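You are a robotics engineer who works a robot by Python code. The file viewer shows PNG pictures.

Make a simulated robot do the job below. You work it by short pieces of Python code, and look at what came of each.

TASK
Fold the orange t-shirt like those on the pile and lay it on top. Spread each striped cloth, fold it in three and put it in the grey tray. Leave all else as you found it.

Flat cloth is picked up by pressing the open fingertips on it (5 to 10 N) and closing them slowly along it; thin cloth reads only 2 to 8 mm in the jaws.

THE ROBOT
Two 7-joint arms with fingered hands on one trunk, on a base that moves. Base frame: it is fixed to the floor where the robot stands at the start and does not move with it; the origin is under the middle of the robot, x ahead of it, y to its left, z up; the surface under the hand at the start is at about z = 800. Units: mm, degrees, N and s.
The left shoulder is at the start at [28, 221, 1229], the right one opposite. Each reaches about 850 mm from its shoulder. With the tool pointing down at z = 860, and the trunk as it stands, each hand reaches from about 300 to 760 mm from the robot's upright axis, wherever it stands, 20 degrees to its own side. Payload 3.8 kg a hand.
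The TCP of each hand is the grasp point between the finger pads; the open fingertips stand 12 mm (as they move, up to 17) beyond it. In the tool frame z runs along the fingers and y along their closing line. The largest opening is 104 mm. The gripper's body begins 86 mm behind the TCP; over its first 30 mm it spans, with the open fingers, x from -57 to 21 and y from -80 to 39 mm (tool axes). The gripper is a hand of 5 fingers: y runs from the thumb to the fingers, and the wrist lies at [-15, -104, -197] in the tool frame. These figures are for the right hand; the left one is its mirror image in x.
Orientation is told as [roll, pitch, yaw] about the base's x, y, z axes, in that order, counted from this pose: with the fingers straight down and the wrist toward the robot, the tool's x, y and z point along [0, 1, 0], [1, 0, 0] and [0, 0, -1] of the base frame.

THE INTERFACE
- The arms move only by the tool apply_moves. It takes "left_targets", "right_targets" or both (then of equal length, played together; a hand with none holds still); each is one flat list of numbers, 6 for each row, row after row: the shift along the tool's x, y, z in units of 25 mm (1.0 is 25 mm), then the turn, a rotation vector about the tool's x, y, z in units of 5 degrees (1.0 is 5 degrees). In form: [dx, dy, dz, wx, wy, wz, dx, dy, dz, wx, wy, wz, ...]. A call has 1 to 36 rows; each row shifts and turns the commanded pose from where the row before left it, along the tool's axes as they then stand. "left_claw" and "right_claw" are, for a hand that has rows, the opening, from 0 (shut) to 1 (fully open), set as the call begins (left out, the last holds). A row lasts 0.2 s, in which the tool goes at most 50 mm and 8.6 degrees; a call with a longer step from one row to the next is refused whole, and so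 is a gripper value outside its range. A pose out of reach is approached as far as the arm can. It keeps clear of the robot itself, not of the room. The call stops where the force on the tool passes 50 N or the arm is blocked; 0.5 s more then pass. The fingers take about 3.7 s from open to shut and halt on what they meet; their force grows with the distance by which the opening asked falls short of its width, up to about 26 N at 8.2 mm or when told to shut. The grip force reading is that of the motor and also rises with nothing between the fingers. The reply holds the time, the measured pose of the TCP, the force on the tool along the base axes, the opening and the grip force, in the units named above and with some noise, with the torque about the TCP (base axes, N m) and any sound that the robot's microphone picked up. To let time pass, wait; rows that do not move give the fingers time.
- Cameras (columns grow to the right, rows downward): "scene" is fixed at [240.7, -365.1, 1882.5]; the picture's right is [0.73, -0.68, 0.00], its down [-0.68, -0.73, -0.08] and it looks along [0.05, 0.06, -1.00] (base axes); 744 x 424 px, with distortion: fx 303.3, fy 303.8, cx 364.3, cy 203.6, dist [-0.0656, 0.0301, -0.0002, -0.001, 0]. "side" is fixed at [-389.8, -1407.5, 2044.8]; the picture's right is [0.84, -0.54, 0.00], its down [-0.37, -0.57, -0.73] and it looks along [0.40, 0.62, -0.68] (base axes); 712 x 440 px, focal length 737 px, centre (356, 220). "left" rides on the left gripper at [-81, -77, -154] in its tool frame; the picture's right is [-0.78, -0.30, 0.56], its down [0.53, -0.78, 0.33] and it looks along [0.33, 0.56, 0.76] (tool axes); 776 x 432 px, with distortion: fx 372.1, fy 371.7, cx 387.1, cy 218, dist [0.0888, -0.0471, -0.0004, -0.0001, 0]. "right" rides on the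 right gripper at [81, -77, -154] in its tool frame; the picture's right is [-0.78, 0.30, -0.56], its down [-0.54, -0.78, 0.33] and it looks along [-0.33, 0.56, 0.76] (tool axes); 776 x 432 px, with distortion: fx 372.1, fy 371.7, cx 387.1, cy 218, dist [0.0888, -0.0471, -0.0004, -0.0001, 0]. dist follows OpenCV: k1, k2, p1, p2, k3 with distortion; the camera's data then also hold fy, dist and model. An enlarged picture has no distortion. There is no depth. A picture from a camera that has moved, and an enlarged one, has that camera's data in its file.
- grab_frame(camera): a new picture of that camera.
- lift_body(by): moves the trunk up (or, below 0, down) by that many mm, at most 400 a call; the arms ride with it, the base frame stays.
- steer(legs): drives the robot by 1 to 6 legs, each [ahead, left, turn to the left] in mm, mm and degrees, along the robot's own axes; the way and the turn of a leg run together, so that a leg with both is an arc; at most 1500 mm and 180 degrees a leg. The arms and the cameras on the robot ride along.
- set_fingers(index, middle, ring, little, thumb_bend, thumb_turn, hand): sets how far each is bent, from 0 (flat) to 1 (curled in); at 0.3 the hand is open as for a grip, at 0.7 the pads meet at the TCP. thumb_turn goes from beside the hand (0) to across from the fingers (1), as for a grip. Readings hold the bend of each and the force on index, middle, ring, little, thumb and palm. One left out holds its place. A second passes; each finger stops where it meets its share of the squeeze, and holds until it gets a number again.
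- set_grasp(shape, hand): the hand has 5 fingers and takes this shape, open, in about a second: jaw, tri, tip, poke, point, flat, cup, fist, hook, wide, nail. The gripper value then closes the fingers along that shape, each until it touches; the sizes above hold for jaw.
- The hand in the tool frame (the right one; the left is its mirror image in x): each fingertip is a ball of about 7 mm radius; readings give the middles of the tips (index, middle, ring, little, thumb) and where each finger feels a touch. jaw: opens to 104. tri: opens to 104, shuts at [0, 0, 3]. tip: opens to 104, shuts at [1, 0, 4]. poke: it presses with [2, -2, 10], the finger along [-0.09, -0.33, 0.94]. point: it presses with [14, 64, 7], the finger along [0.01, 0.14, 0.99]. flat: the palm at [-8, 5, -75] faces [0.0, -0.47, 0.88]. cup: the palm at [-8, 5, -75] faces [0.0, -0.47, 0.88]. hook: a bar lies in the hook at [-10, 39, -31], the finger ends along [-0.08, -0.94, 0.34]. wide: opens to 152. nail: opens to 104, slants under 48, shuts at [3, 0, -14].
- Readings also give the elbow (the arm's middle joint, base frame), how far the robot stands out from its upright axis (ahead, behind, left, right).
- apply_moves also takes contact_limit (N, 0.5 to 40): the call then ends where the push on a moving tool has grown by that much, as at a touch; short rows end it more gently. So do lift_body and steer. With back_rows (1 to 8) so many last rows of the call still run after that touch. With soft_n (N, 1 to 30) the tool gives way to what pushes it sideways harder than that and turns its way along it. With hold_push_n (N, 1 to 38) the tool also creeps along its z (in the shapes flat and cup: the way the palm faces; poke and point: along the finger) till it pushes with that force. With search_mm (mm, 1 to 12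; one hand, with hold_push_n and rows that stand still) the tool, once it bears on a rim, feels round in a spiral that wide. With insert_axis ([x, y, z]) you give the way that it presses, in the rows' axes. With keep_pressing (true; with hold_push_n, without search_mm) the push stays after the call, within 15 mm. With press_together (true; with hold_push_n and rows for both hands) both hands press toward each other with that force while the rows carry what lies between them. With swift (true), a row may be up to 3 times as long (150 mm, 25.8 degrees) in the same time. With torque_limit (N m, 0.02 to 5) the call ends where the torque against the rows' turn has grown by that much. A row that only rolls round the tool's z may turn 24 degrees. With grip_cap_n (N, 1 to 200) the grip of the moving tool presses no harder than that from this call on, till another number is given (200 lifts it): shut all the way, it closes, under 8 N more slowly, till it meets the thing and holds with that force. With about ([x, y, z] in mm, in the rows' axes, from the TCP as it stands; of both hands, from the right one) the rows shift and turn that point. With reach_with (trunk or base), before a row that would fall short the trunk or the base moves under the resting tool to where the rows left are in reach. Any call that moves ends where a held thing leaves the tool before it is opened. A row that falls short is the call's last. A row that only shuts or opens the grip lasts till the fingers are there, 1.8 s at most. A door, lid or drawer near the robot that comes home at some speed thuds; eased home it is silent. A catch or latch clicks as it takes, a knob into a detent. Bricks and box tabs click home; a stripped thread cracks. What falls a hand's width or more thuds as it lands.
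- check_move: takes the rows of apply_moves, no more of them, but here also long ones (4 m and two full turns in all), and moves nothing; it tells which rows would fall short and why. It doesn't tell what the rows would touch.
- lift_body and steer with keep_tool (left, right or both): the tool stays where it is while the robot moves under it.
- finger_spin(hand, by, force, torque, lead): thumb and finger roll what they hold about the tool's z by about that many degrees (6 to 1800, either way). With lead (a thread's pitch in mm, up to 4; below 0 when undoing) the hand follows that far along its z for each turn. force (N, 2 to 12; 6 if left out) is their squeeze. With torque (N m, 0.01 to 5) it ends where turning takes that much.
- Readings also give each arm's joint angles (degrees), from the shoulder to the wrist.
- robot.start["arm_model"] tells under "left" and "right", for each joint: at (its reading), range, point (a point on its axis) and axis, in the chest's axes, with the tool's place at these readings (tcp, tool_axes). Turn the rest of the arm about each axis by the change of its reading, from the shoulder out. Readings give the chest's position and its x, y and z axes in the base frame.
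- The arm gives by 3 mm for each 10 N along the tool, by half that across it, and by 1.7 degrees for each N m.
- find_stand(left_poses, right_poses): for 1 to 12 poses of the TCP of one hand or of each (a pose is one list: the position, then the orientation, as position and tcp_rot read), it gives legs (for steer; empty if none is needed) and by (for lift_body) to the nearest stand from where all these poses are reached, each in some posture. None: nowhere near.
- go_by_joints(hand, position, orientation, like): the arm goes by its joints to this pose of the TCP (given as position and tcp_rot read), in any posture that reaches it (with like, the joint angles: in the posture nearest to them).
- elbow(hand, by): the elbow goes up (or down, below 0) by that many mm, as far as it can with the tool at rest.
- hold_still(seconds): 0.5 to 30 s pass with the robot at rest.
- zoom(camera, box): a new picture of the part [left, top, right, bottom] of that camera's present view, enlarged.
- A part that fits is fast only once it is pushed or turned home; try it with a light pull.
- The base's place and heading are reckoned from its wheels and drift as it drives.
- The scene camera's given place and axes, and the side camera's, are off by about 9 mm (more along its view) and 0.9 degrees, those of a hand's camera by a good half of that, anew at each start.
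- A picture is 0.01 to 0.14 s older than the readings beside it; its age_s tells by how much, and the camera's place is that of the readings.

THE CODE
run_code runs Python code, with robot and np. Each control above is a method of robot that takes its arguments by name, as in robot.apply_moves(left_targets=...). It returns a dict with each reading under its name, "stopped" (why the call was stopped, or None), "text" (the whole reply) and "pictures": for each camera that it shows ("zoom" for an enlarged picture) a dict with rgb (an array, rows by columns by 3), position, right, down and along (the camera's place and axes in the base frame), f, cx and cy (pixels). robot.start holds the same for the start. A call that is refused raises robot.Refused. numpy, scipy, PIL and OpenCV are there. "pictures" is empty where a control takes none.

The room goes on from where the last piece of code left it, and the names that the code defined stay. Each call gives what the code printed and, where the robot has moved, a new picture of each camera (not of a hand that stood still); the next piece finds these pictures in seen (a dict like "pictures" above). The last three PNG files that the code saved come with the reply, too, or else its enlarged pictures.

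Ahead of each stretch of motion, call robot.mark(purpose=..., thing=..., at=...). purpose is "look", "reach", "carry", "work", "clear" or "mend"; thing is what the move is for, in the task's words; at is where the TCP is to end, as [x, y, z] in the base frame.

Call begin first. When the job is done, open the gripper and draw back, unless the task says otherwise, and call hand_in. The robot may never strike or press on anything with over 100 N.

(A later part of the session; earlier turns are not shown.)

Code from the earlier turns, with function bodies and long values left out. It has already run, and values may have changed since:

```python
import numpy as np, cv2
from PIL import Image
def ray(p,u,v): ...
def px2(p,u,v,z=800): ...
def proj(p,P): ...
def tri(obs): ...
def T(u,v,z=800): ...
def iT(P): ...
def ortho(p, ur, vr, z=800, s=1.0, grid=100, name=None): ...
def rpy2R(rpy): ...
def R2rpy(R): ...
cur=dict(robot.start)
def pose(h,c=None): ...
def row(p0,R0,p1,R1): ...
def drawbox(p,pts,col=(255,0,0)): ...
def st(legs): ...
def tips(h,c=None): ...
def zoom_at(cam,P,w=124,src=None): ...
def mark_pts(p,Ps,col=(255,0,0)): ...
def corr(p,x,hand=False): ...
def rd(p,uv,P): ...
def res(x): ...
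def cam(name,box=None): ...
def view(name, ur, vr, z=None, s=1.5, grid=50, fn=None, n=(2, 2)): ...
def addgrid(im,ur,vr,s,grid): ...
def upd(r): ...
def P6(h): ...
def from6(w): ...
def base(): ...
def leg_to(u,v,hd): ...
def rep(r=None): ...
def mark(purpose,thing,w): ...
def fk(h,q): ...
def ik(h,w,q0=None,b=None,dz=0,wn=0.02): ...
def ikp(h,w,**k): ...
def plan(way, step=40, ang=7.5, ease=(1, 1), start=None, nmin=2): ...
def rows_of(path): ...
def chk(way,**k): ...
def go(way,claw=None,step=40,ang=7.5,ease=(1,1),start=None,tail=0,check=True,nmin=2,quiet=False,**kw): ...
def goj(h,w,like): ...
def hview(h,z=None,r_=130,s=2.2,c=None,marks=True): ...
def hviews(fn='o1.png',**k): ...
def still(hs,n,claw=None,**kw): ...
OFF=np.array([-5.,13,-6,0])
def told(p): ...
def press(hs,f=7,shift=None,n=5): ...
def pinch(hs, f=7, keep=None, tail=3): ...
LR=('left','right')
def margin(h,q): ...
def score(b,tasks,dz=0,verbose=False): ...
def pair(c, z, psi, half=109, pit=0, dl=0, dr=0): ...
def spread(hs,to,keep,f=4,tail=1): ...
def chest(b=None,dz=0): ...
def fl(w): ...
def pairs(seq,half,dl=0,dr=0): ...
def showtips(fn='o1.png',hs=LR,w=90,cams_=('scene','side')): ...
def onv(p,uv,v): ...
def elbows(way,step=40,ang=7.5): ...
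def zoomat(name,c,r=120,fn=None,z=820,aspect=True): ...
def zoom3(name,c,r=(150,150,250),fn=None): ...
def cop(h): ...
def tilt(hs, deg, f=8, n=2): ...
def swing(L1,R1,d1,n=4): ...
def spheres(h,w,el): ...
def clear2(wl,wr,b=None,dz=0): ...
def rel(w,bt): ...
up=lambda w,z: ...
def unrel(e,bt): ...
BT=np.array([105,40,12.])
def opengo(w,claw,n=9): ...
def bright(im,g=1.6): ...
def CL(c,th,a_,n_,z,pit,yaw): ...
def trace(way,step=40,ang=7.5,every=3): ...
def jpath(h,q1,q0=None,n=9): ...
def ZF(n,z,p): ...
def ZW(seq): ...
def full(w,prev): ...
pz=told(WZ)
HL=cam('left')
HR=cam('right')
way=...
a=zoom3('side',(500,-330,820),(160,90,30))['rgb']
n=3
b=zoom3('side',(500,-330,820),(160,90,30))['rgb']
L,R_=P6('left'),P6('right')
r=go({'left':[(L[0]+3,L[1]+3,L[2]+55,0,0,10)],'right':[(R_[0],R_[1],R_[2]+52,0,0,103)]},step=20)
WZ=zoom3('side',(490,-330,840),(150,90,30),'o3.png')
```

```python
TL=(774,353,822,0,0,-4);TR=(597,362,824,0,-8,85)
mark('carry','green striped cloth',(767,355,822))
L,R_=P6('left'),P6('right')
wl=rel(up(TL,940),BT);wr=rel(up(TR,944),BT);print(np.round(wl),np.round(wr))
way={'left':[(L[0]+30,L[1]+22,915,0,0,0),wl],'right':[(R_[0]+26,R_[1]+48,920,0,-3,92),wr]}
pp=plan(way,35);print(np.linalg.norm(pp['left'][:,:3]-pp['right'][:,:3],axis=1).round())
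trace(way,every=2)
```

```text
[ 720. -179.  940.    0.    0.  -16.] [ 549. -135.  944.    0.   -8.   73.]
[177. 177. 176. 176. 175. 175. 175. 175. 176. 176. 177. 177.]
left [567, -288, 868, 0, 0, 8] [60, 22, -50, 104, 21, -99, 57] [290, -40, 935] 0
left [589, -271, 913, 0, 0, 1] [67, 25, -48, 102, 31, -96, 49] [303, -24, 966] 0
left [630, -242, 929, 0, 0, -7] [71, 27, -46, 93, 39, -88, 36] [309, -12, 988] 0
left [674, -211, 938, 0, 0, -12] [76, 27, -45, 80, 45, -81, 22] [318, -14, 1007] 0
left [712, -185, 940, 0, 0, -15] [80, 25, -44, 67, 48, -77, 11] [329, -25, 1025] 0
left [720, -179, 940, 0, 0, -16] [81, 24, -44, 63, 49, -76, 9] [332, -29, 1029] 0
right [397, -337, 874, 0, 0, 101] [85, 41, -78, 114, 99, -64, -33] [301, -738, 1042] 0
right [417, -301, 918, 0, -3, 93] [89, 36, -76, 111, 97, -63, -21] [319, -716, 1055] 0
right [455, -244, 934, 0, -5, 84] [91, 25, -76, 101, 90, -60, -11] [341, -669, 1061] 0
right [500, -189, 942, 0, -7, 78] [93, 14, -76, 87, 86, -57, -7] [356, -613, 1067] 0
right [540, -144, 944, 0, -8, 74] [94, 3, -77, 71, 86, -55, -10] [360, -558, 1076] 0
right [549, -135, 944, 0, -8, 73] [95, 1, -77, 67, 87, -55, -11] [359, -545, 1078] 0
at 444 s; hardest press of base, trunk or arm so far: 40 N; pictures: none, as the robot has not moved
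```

```python
r=go(way,step=35)
print('left elbow at tray',unrel(iT(cur['left_elbow']),BT).round(),'right',unrel(iT(cur['right_elbow']),BT).round(),leg_to(*BT))
WZ=zoom3('side',(640,-150,900),(150,120,40),'o3.png')
```

```text
rows 11 ['every row is in reach']
stopped: None | t 447.5 []
left [720.6, -178.1, 938.9, -0.1, 0.1, -15.5] F [0.3, -0.2, -1.0] w 0.0 g 25.8 ff [0.0, 0.0, 0.0, 0.0, 0.0, 0.1] q [78, 21, -38, 63, 44, -78, 6] el [332.0, -40.0, 1019.0]
right [549.4, -134.5, 944.2, 0.1, -7.9, 73.3] F [-0.7, 0.5, -0.4] w 0.7 g 25.7 ff [0.0, 0.1, 0.0, 0.0, 0.0, 0.1] q [95, 1, -77, 66, 87, -55, -11] el [359.0, -544.0, 1080.0]
base [1.8, -350.7, 0.3] chest [28.0, -350.0, 1111.0] tilt 11.0
left elbow at tray [ 366.  411. 1019.] right [ 494.  -78. 1080.] [144.90320251815285, 377.95609315268314, 11.65552587132801]
at 448 s; hardest press of base, trunk or arm so far: 40 N; pictures: scene, right, left, side, o3.png
```

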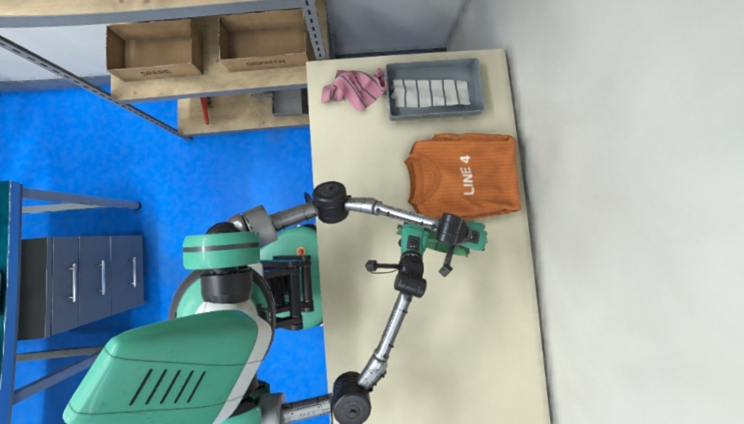

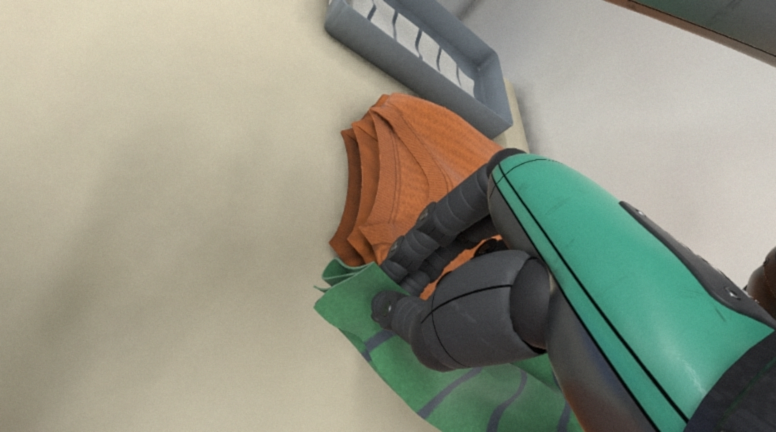

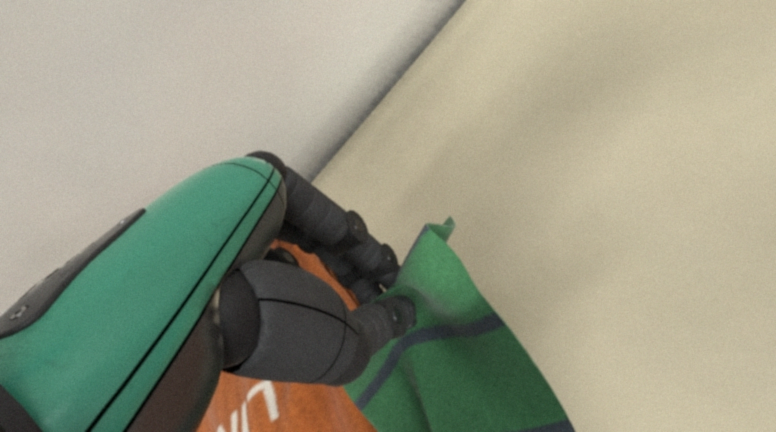

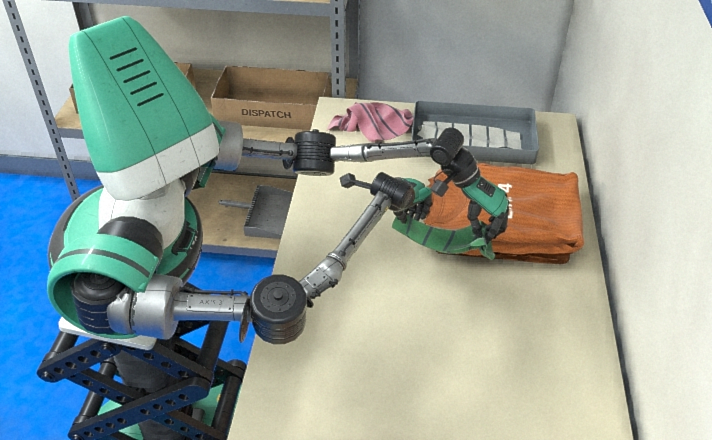

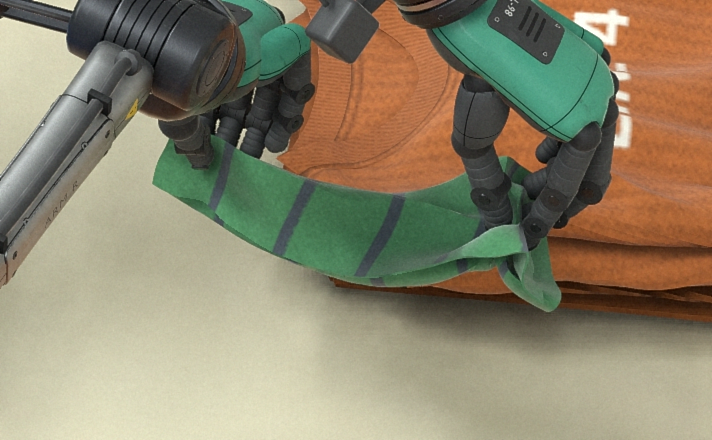

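```python
pz=told(WZ)
zb=[onv(pz,(375,284),v)[2] for v in (-195,-180,-165)];zf=[onv(pz,(545,310),v)[2] for v in (-235,-220,-205)];print(np.round(zb),np.round(zf))
X,e=tri([(pz,558,298),(cam('left'),451,217)]);print(iT(X).round(),e)
if zb[1]>880 and iT(X)[2]>880:
    r=upd(robot.steer(legs=[leg_to(*BT)]));rep(r)
    a=ortho(cam('left'),(540,920),(200,520),808,2,grid=20);b=ortho(cam('right'),(500,880),(200,520),812,2,grid=20);Image.fromarray(np.hstack([a,b])).save('o1.png')
    a=ortho(cam('left'),(540,920),(200,520),840,2,grid=20);b=ortho(cam('right'),(500,880),(200,520),840,2,grid=20);Image.fromarray(np.hstack([a,b])).save('o2.png')
    WZ=zoom3('side',(700,350,880),(190,100,60),'o3.png')
```

```text
[896. 881. 866.] [927. 912. 897.]
[ 742. -225.  923.] [5.126978228975611, 5.126978228975619]
stopped: None | t 450.8 []
left [772.2, 349.9, 939.0, 0.0, 0.0, -3.6] F [0.0, -0.2, -0.4] w 0.0 g 26.0 ff [0.0, 0.0, 0.0, 0.0, 0.0, 0.1] q [78, 21, -38, 63, 44, -78, 6] el [364.0, 406.0, 1018.0]
right [595.9, 356.9, 944.3, -0.0, -8.1, 85.1] F [-0.4, -0.1, -0.7] w 0.7 g 25.9 ff [0.1, 0.0, 0.1, 0.0, 0.0, 0.0] q [95, 1, -78, 66, 87, -54, -11] el [494.0, -83.0, 1080.0]
base [104.9, 36.7, 12.3] chest [130.0, 39.0, 1111.0] tilt 11.0
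at 451 s; hardest press of base, trunk or arm so far: 40 N; pictures: scene, right, left, side, o1.png, o2.png, o3.png
```

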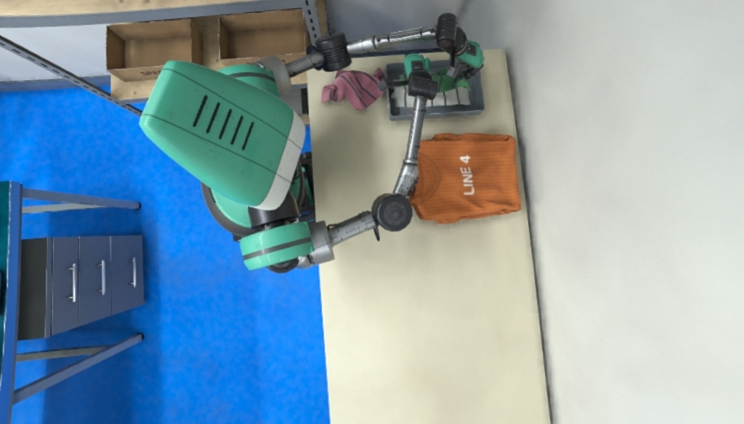

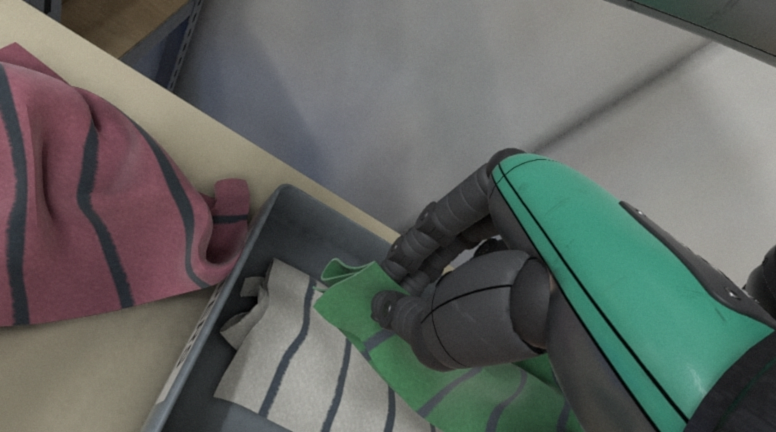

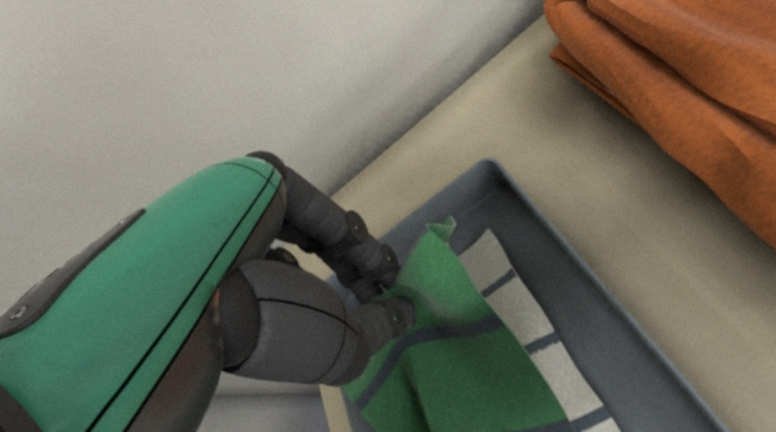

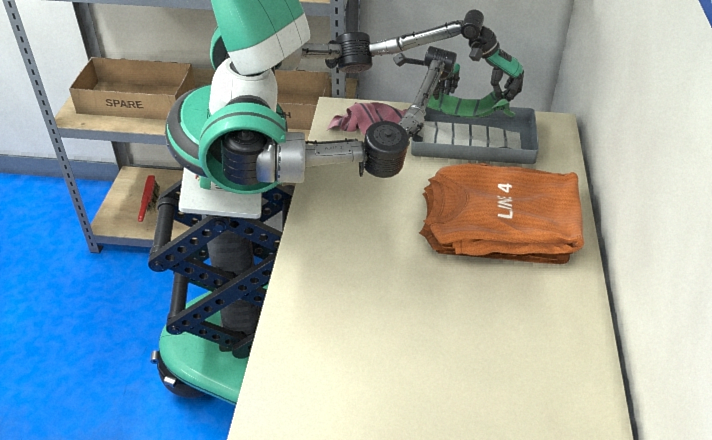

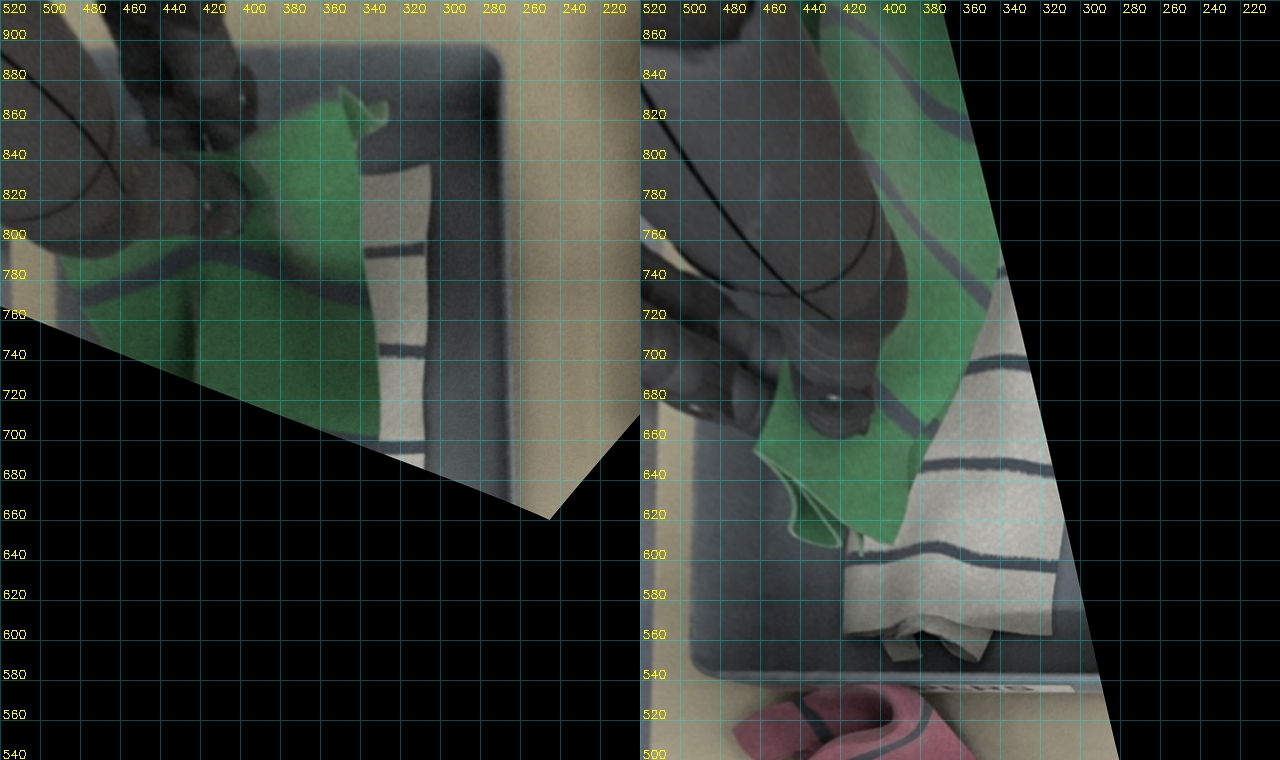

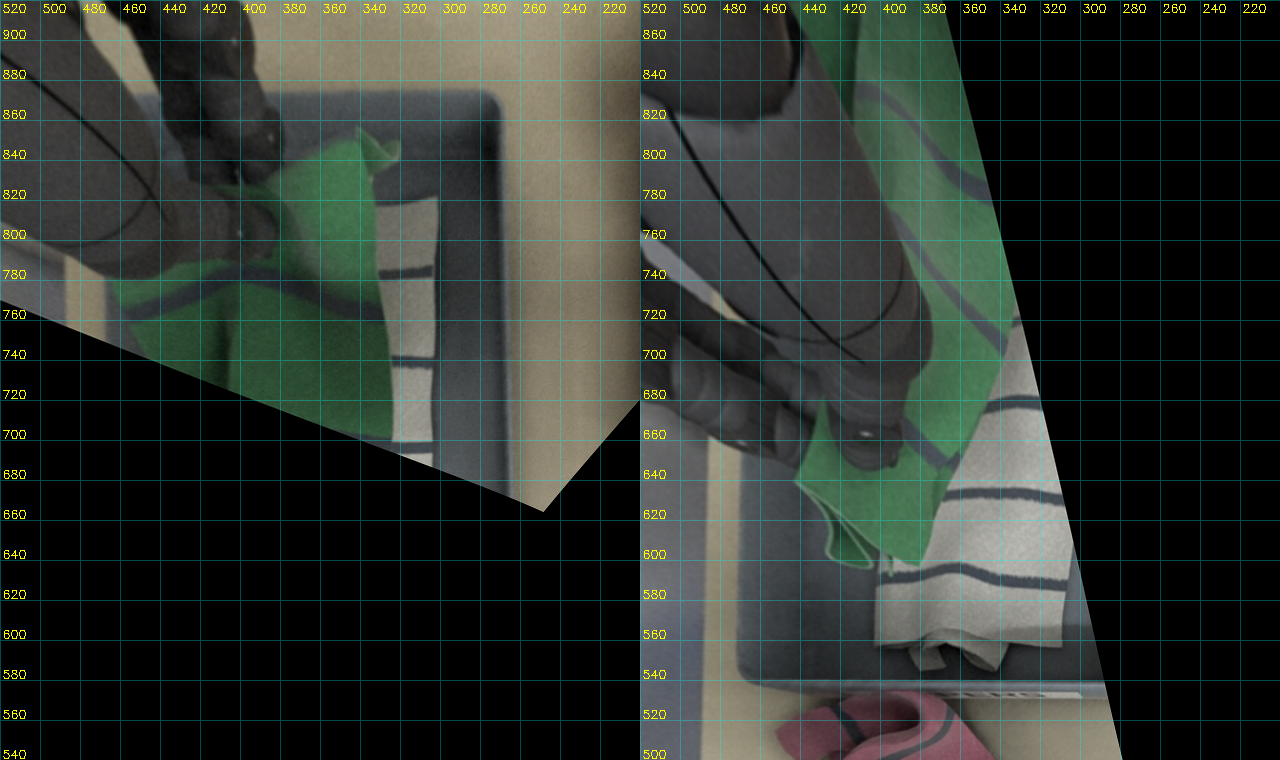

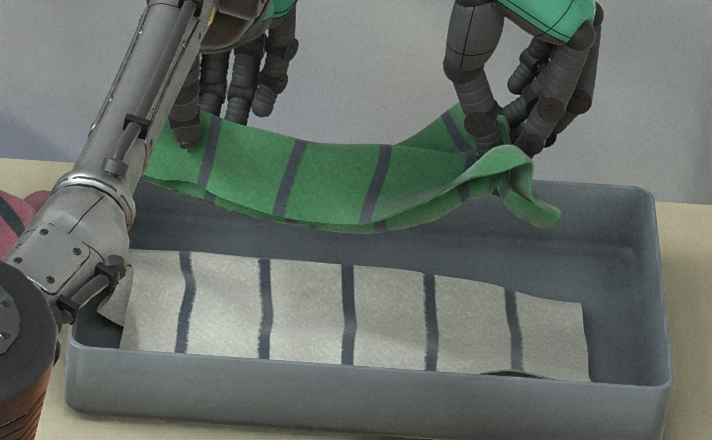

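```python
OFF[:3]=[-8,17,-6]
mark('carry','green striped cloth',(768,356,818))
way={'left':[(768,353,866,0,0,-4),(768,356,828,0,-1,-4)],'right':[(591,362,870,0,-6,85),(590,365,834,0,-3,85)]}
elbows(way)
r=go(way,step=28)
r=press(LR,2,n=3);rep(r)
Image.fromarray(bright(np.hstack([cam('left')['rgb'],cam('right')['rgb']]))).save('o1.png')
WZ=zoom3('side',(700,350,830),(170,90,40),'o3.png')
```

```text
left elbow v max 411.0 v min 407.0 z min 972.0 last [338.0, 411.0, 972.0]
right elbow v max -58.0 v min -84.0 z min 1039.0 last [478.0, -58.0, 1039.0]
rows 6 ['every row is in reach']
stopped: None | t 452.4 []
left [768.1, 355.8, 827.5, -0.0, -1.1, -3.9] F [0.1, 0.1, -0.3] w 0.0 g 26.1 ff [0.0, 0.0, 0.0, 0.1, 0.1, 0.1] q [67, 22, -38, 64, 41, -66, 5] el [338.0, 407.0, 967.0]
right [589.6, 366.3, 834.6, -0.2, -3.0, 85.2] F [0.0, -0.2, 1.5] w 0.7 g 26.3 ff [0.1, 0.0, 0.0, 0.1, 0.1, 0.1] q [90, -4, -87, 58, 87, -48, -14] el [481.0, -58.0, 1049.0]
base [104.9, 36.7, 12.3] chest [130.0, 40.0, 1111.0] tilt 11.0
stopped: None | t 456.3 []
left [768.4, 356.2, 818.8, -0.0, -1.1, -3.9] F [0.3, 0.0, 0.2] w 0.0 g 26.1 ff [0.0, 0.0, 0.0, 0.1, 0.0, 0.0] q [66, 22, -38, 63, 41, -65, 5] el [337.0, 406.0, 964.0]
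right [590.2, 365.7, 833.9, -0.3, -3.0, 85.1] F [0.1, -0.2, 1.8] w 0.7 g 25.8 ff [0.0, 0.0, 0.0, 0.0, 0.1, 0.0] q [90, -4, -87, 58, 87, -48, -14] el [481.0, -58.0, 1048.0]
base [104.9, 36.7, 12.3] chest [130.0, 40.0, 1111.0] tilt 11.0
at 456 s; hardest press of base, trunk or arm so far: 40 N; pictures: scene, right, left, side, o1.png, o3.png
```

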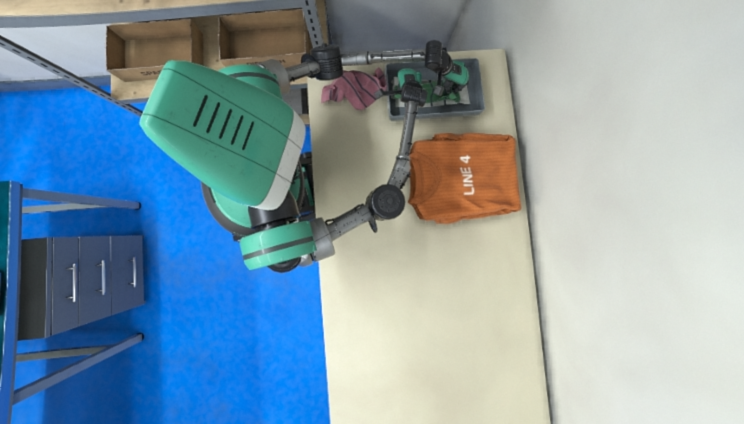

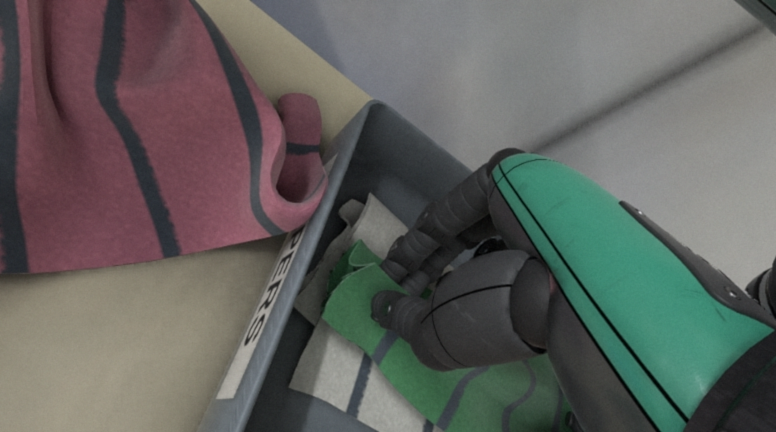

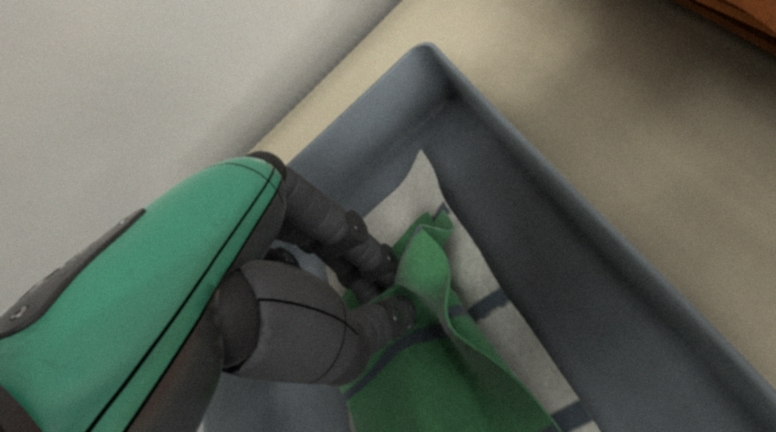

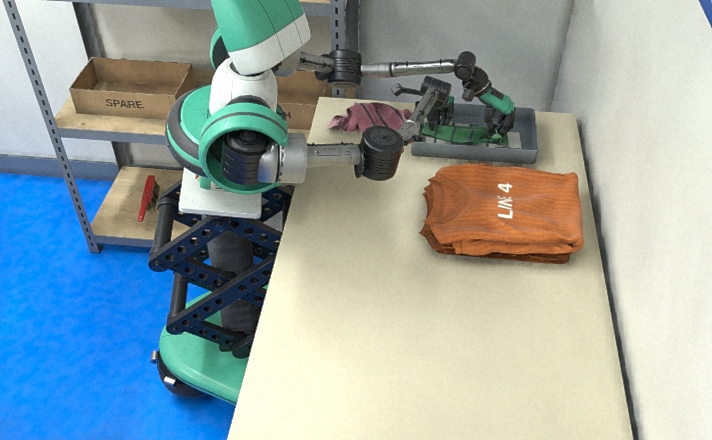

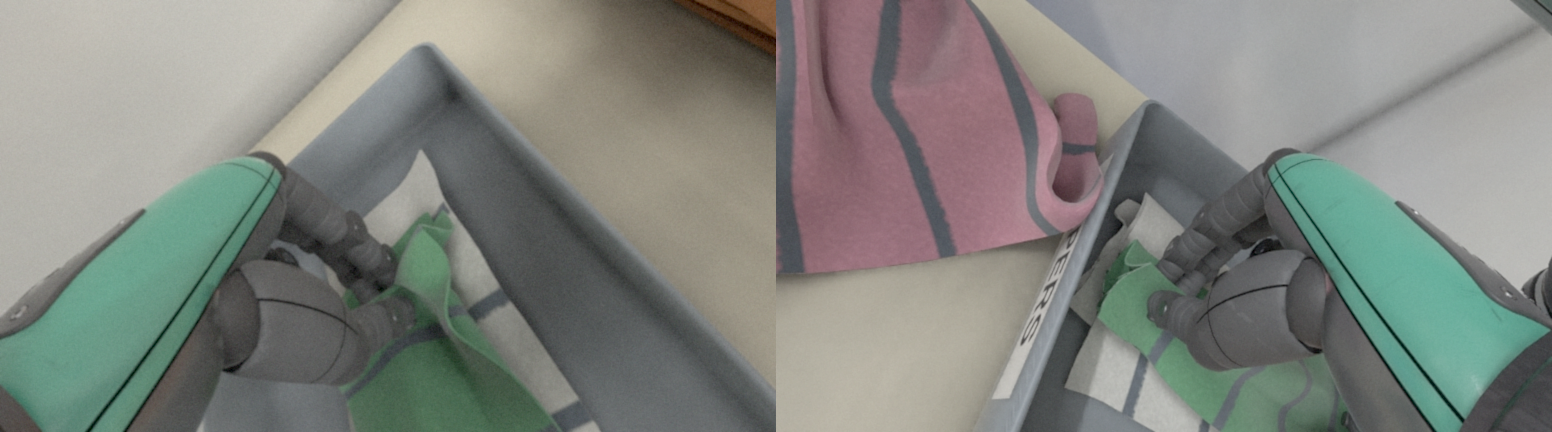

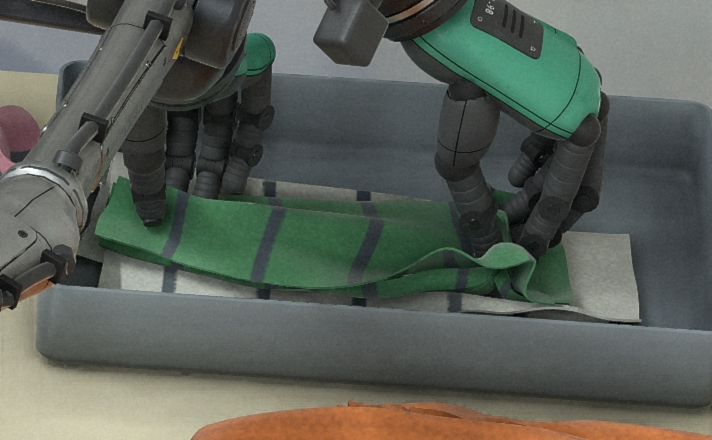

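```python
Image.fromarray(bright(cam('right',[270,180,490,400])['rgb'])).save('o1.png')
Image.fromarray(bright(zoom3('side',(590,350,835),(50,50,25))['rgb'])).save('o2.png')
Image.fromarray(bright(zoom3('scene',(610,350,835),(70,70,15))['rgb'])).save('o3.png')
print(cur['right_wrist_torque'],cur['right_contact_force'],cur['right_fingertips'],[k for k in cur if 'touch' in k])
print([iT(t).round() for t in tips('right')])
```

```text
[0.03, -0.12, -0.04] [0.1, -0.2, 1.8] [[2.4, 9.3, 3.4], [-11.2, 7.0, 3.6], [-28.2, 2.9, 1.1], [-42.3, 3.7, -13.5], [-0.7, -7.6, 2.6]] ['left_touch', 'right_touch']
[array([589., 375., 831.]), array([602., 372., 831.]), array([619., 366., 833.]), array([633., 365., 848.]), array([590., 358., 831.])]
at 456 s; hardest press of base, trunk or arm so far: 40 N; pictures: o1.png, o2.png, o3.png
```

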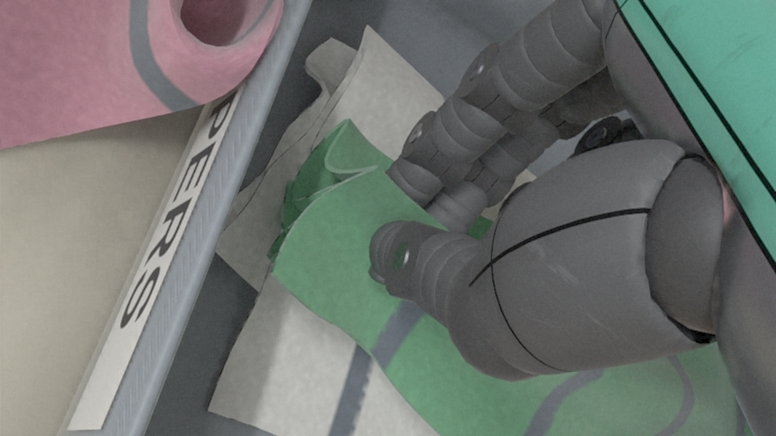

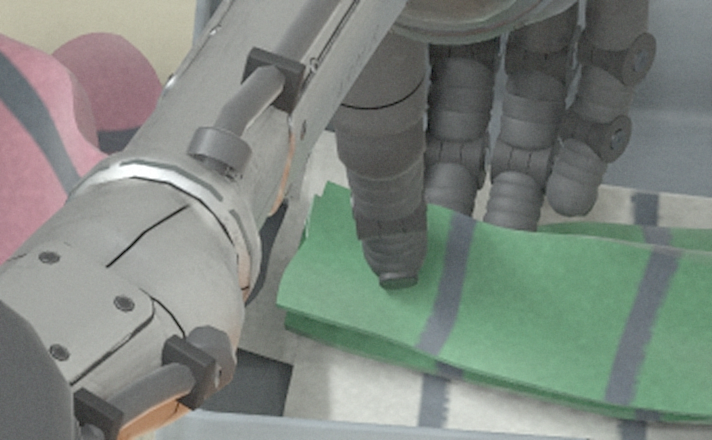

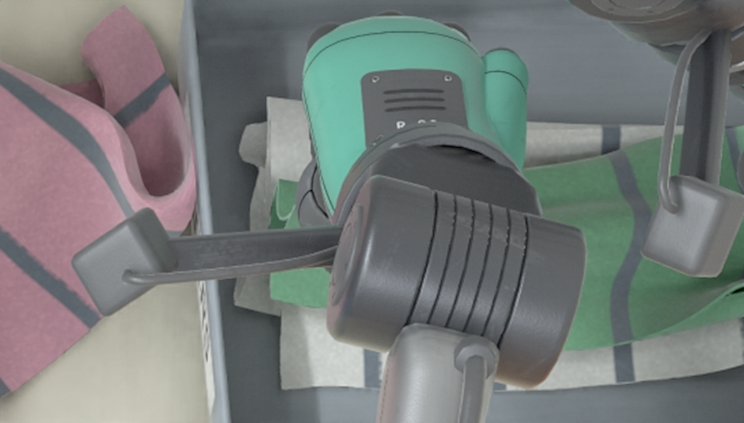

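```python
mark('carry','green striped cloth',(590,352,827))
r=go({'left':[(770,354,818,0,0,-4),(771,353,817,0,1,-4)],'right':[(590,358,834,0,-2,85),(590,350,829,0,-1,85)]},step=6,check=False,quiet=True,tail=1)
rep(r)
Image.fromarray(bright(cam('right',[270,180,490,400])['rgb'])).save('o1.png')
Image.fromarray(bright(zoom3('side',(700,350,830),(170,90,40))['rgb'])).save('o2.png')
Image.fromarray(bright(zoom3('scene',(610,350,835),(70,70,15))['rgb'])).save('o3.png')
```

```text
stopped: None | t 457.8 []
left [770.7, 352.9, 816.9, -0.1, 0.8, -4.3] F [-0.1, 0.3, 0.4] w 0.0 g 25.8 ff [0.0, 0.0, 0.0, 0.0, 0.1, 0.0] q [68, 21, -39, 60, 42, -66, 4] el [345.0, 399.0, 970.0]
right [590.1, 349.2, 829.3, 0.2, -1.1, 84.8] F [0.4, 0.0, 0.7] w 0.3 g 26.3 ff [0.0, 0.1, 0.0, 0.0, 0.0, 0.0] q [90, -2, -88, 61, 87, -49, -12] el [485.0, -70.0, 1048.0]
base [104.9, 36.7, 12.3] chest [130.0, 40.0, 1111.0] tilt 11.0
at 458 s; hardest press of base, trunk or arm so far: 40 N; pictures: scene, right, left, side, o1.png, o2.png, o3.png
```

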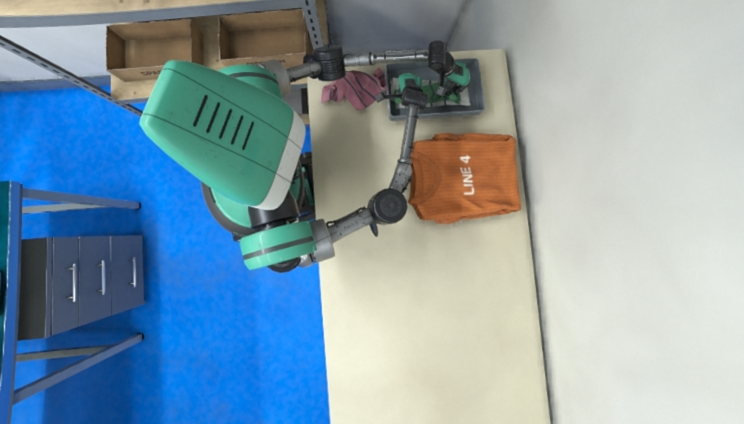

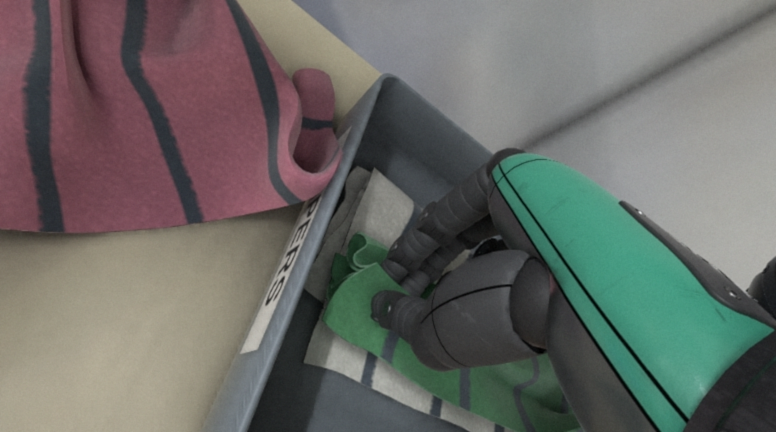

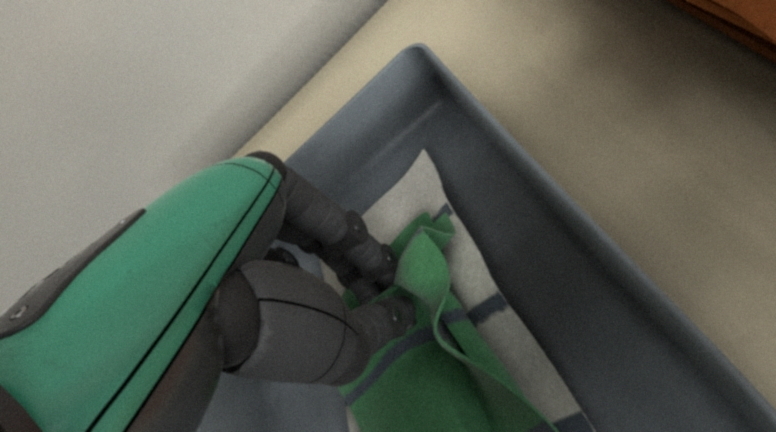

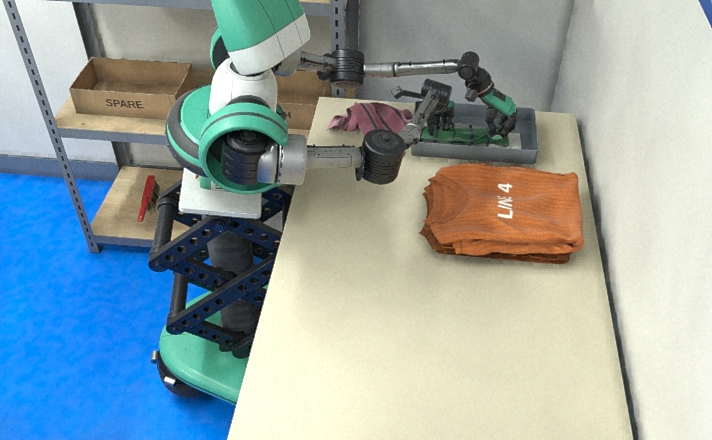

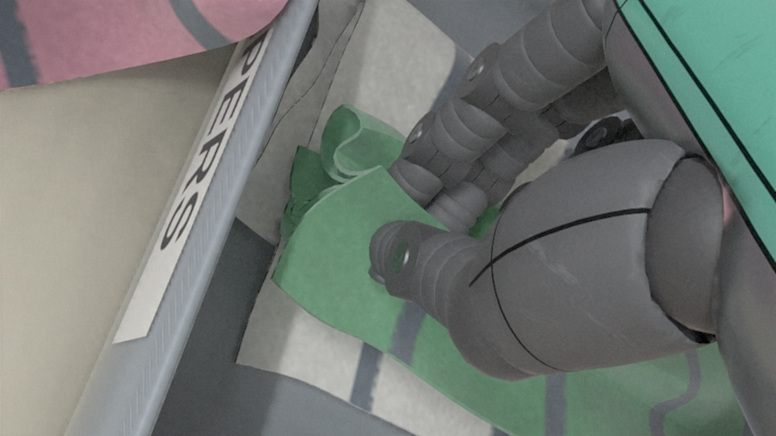

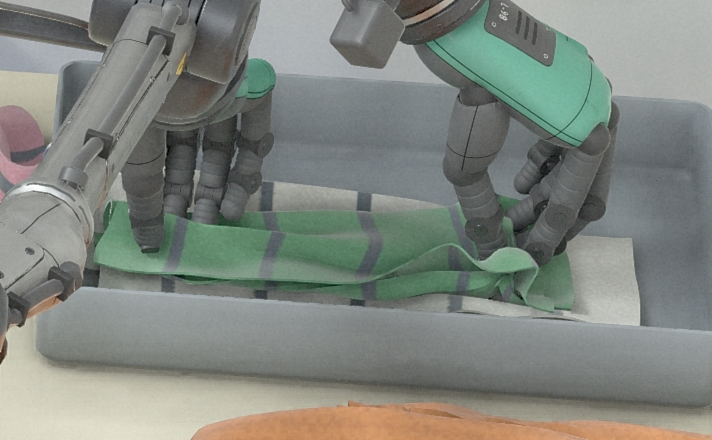

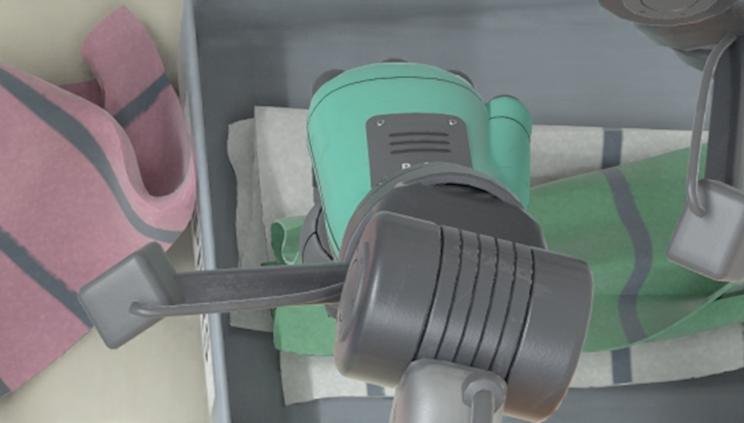

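```python
mark('work','green striped cloth',(797,352,816))
r=press(LR,3.5,n=3);rep(r);print(cop('left'),cop('right'))
n=6
r=upd(robot.apply_moves(left_targets=[0,16/n/25,0,0,0,0]*n,left_claw=0.32,right_targets=[0,16/n/25,0,0,0,0]*n,right_claw=0.32,hold_push_n=3.5));rep(r);print(cop('left'),cop('right'))
Image.fromarray(bright(np.hstack([cam('right',[270,130,490,400])['rgb'],cam('left',[300,130,520,400])['rgb']]))).save('o1.png')
Image.fromarray(bright(zoom3('side',(700,350,830),(170,90,40))['rgb'])).save('o2.png')
```

```text
stopped: None | t 460.0 []
left [770.4, 353.0, 813.4, -0.1, 0.7, -4.2] F [0.3, 0.3, 3.1] w 0.0 g 26.3 ff [0.1, 0.1, 0.0, 0.0, 0.0, 0.0] q [68, 20, -39, 60, 41, -65, 4] el [345.0, 398.0, 969.0]
right [589.7, 349.4, 826.5, 0.2, -1.2, 84.8] F [0.2, -0.9, 2.2] w 0.3 g 26.0 ff [0.0, 0.1, 0.0, 0.0, 0.0, 0.0] q [90, -2, -88, 61, 87, -49, -13] el [485.0, -69.0, 1047.0]
base [104.9, 36.7, 12.3] chest [129.0, 39.0, 1111.0] tilt 11.0
[-12.8  -2.6  -3.1] [ 9.1 59.9 -2.2]
stopped: None | t 461.8 []
left [786.2, 352.3, 811.0, -0.1, 0.8, -4.3] F [0.2, -0.4, 1.6] w 23.8 g 5.2 ff [0.0, 0.2, 0.0, 0.0, 0.1, 0.0] q [71, 17, -39, 52, 42, -63, 1] el [359.0, 385.0, 979.0]
right [590.4, 366.1, 822.1, 0.3, -1.1, 84.8] F [-0.6, -0.2, 0.7] w 27.1 g 1.5 ff [0.0, 0.1, 0.1, 0.0, 0.0, 0.0] q [89, -7, -87, 55, 87, -49, -15] el [475.0, -48.0, 1044.0]
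base [104.9, 36.7, 12.3] chest [129.0, 40.0, 1111.0] tilt 11.0
None None
at 462 s; hardest press of base, trunk or arm so far: 40 N; pictures: scene, right, left, side, o1.png, o2.png
```

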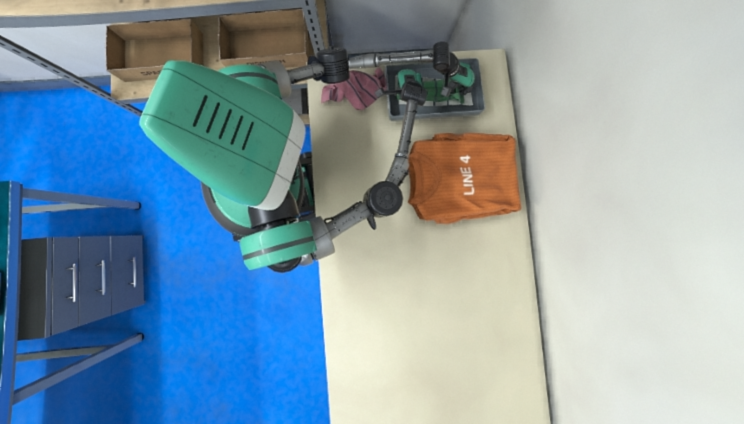

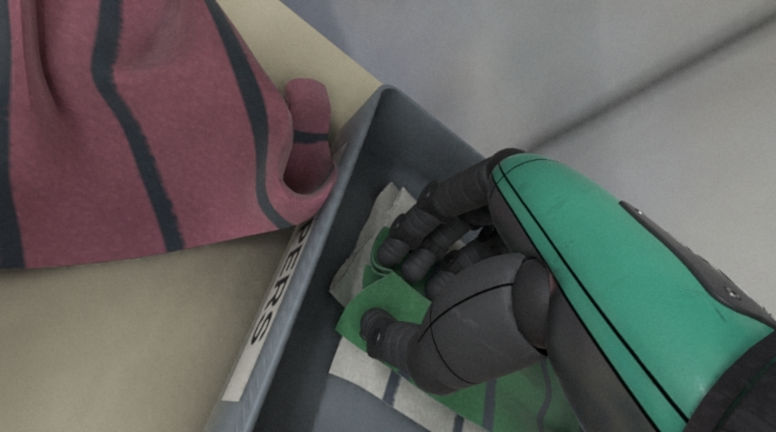

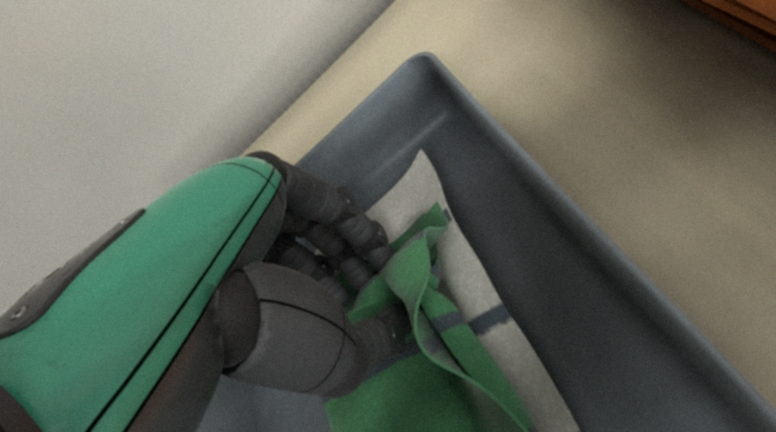

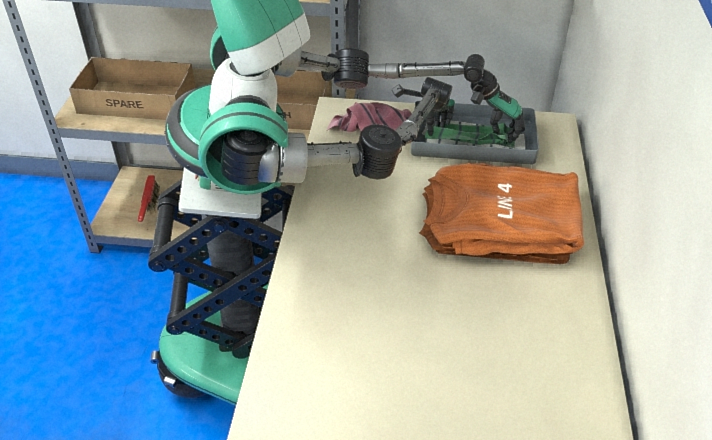

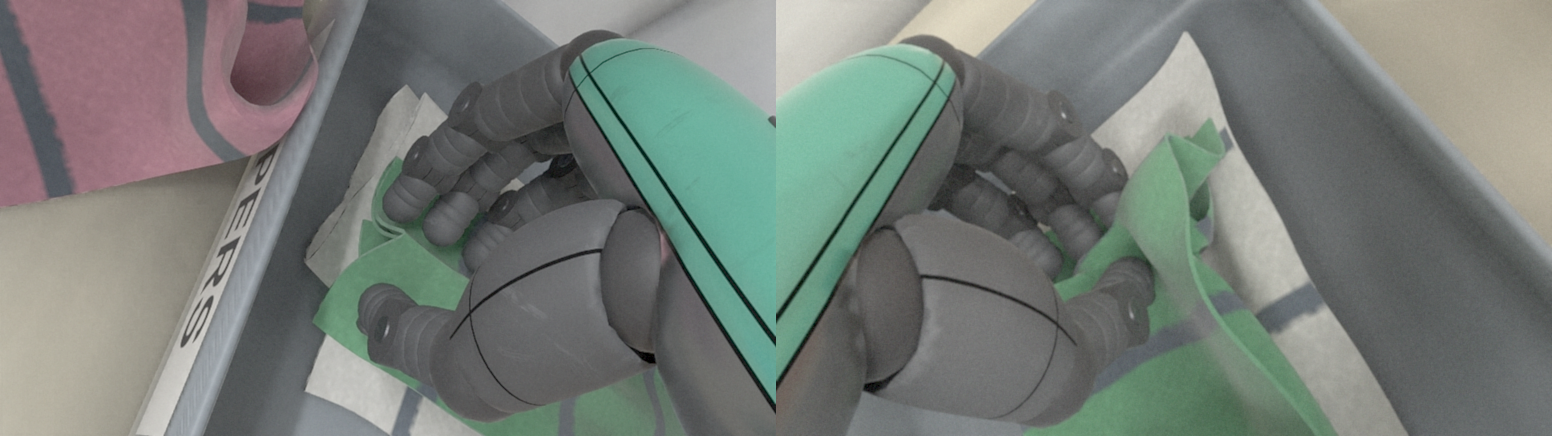

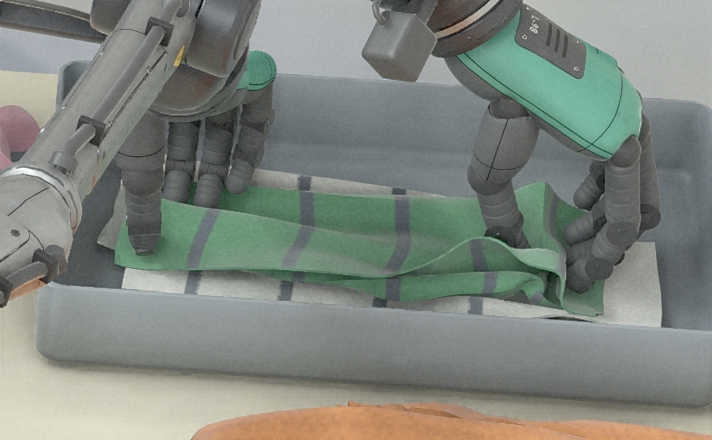

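```python
n=7
r=upd(robot.apply_moves(left_targets=[0,0,0,0.4,0,0]*3+[0.]*6*(n-3),right_targets=[0,0,0,0.2,0,0]+[0.]*6+[0,2/25,0,0,0,0]*3+[0.]*6*(n-5),right_claw=0.46,hold_push_n=4.5));rep(r);print(cop('left'),cop('right'))
Image.fromarray(bright(np.hstack([cam('right',[270,130,490,400])['rgb'],cam('left',[300,130,520,400])['rgb']]))).save('o1.png')
Image.fromarray(bright(zoom3('side',(700,350,830),(170,90,40))['rgb'])).save('o2.png')
print([iT(t).round().tolist() for t in tips('left')]);print([iT(t).round().tolist() for t in tips('right')])
```

```text
stopped: None | t 464.4 []
left [787.3, 351.7, 812.0, -0.2, 6.6, -4.3] F [1.3, -1.3, 4.1] w 18.2 g 0.3 ff [0.0, 0.0, 0.1, 0.0, 0.0, 0.0] q [77, 12, -40, 40, 43, -66, -3] el [380.0, 364.0, 1006.0]
right [591.1, 371.9, 819.9, 0.2, -0.6, 84.8] F [-0.7, -1.0, 5.4] w 45.9 g 0.2 ff [0.1, 0.0, 0.1, 0.1, 0.0, 0.0] q [89, -9, -87, 51, 88, -50, -17] el [470.0, -37.0, 1044.0]
base [105.0, 36.7, 12.3] chest [129.0, 39.0, 1111.0] tilt 11.0
[-4.2 -2.  -4.3] [ 3.2 56.  -5.4]
[[805.0, 344.0, 808.0], [805.0, 361.0, 808.0], [802.0, 377.0, 810.0], [806.0, 393.0, 821.0], [773.0, 352.0, 811.0]]
[[589.0, 402.0, 816.0], [605.0, 401.0, 816.0], [622.0, 401.0, 820.0], [637.0, 401.0, 833.0], [588.0, 340.0, 817.0]]
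at 464 s; hardest press of base, trunk or arm so far: 40 N; pictures: scene, right, left, side, o1.png, o2.png
```

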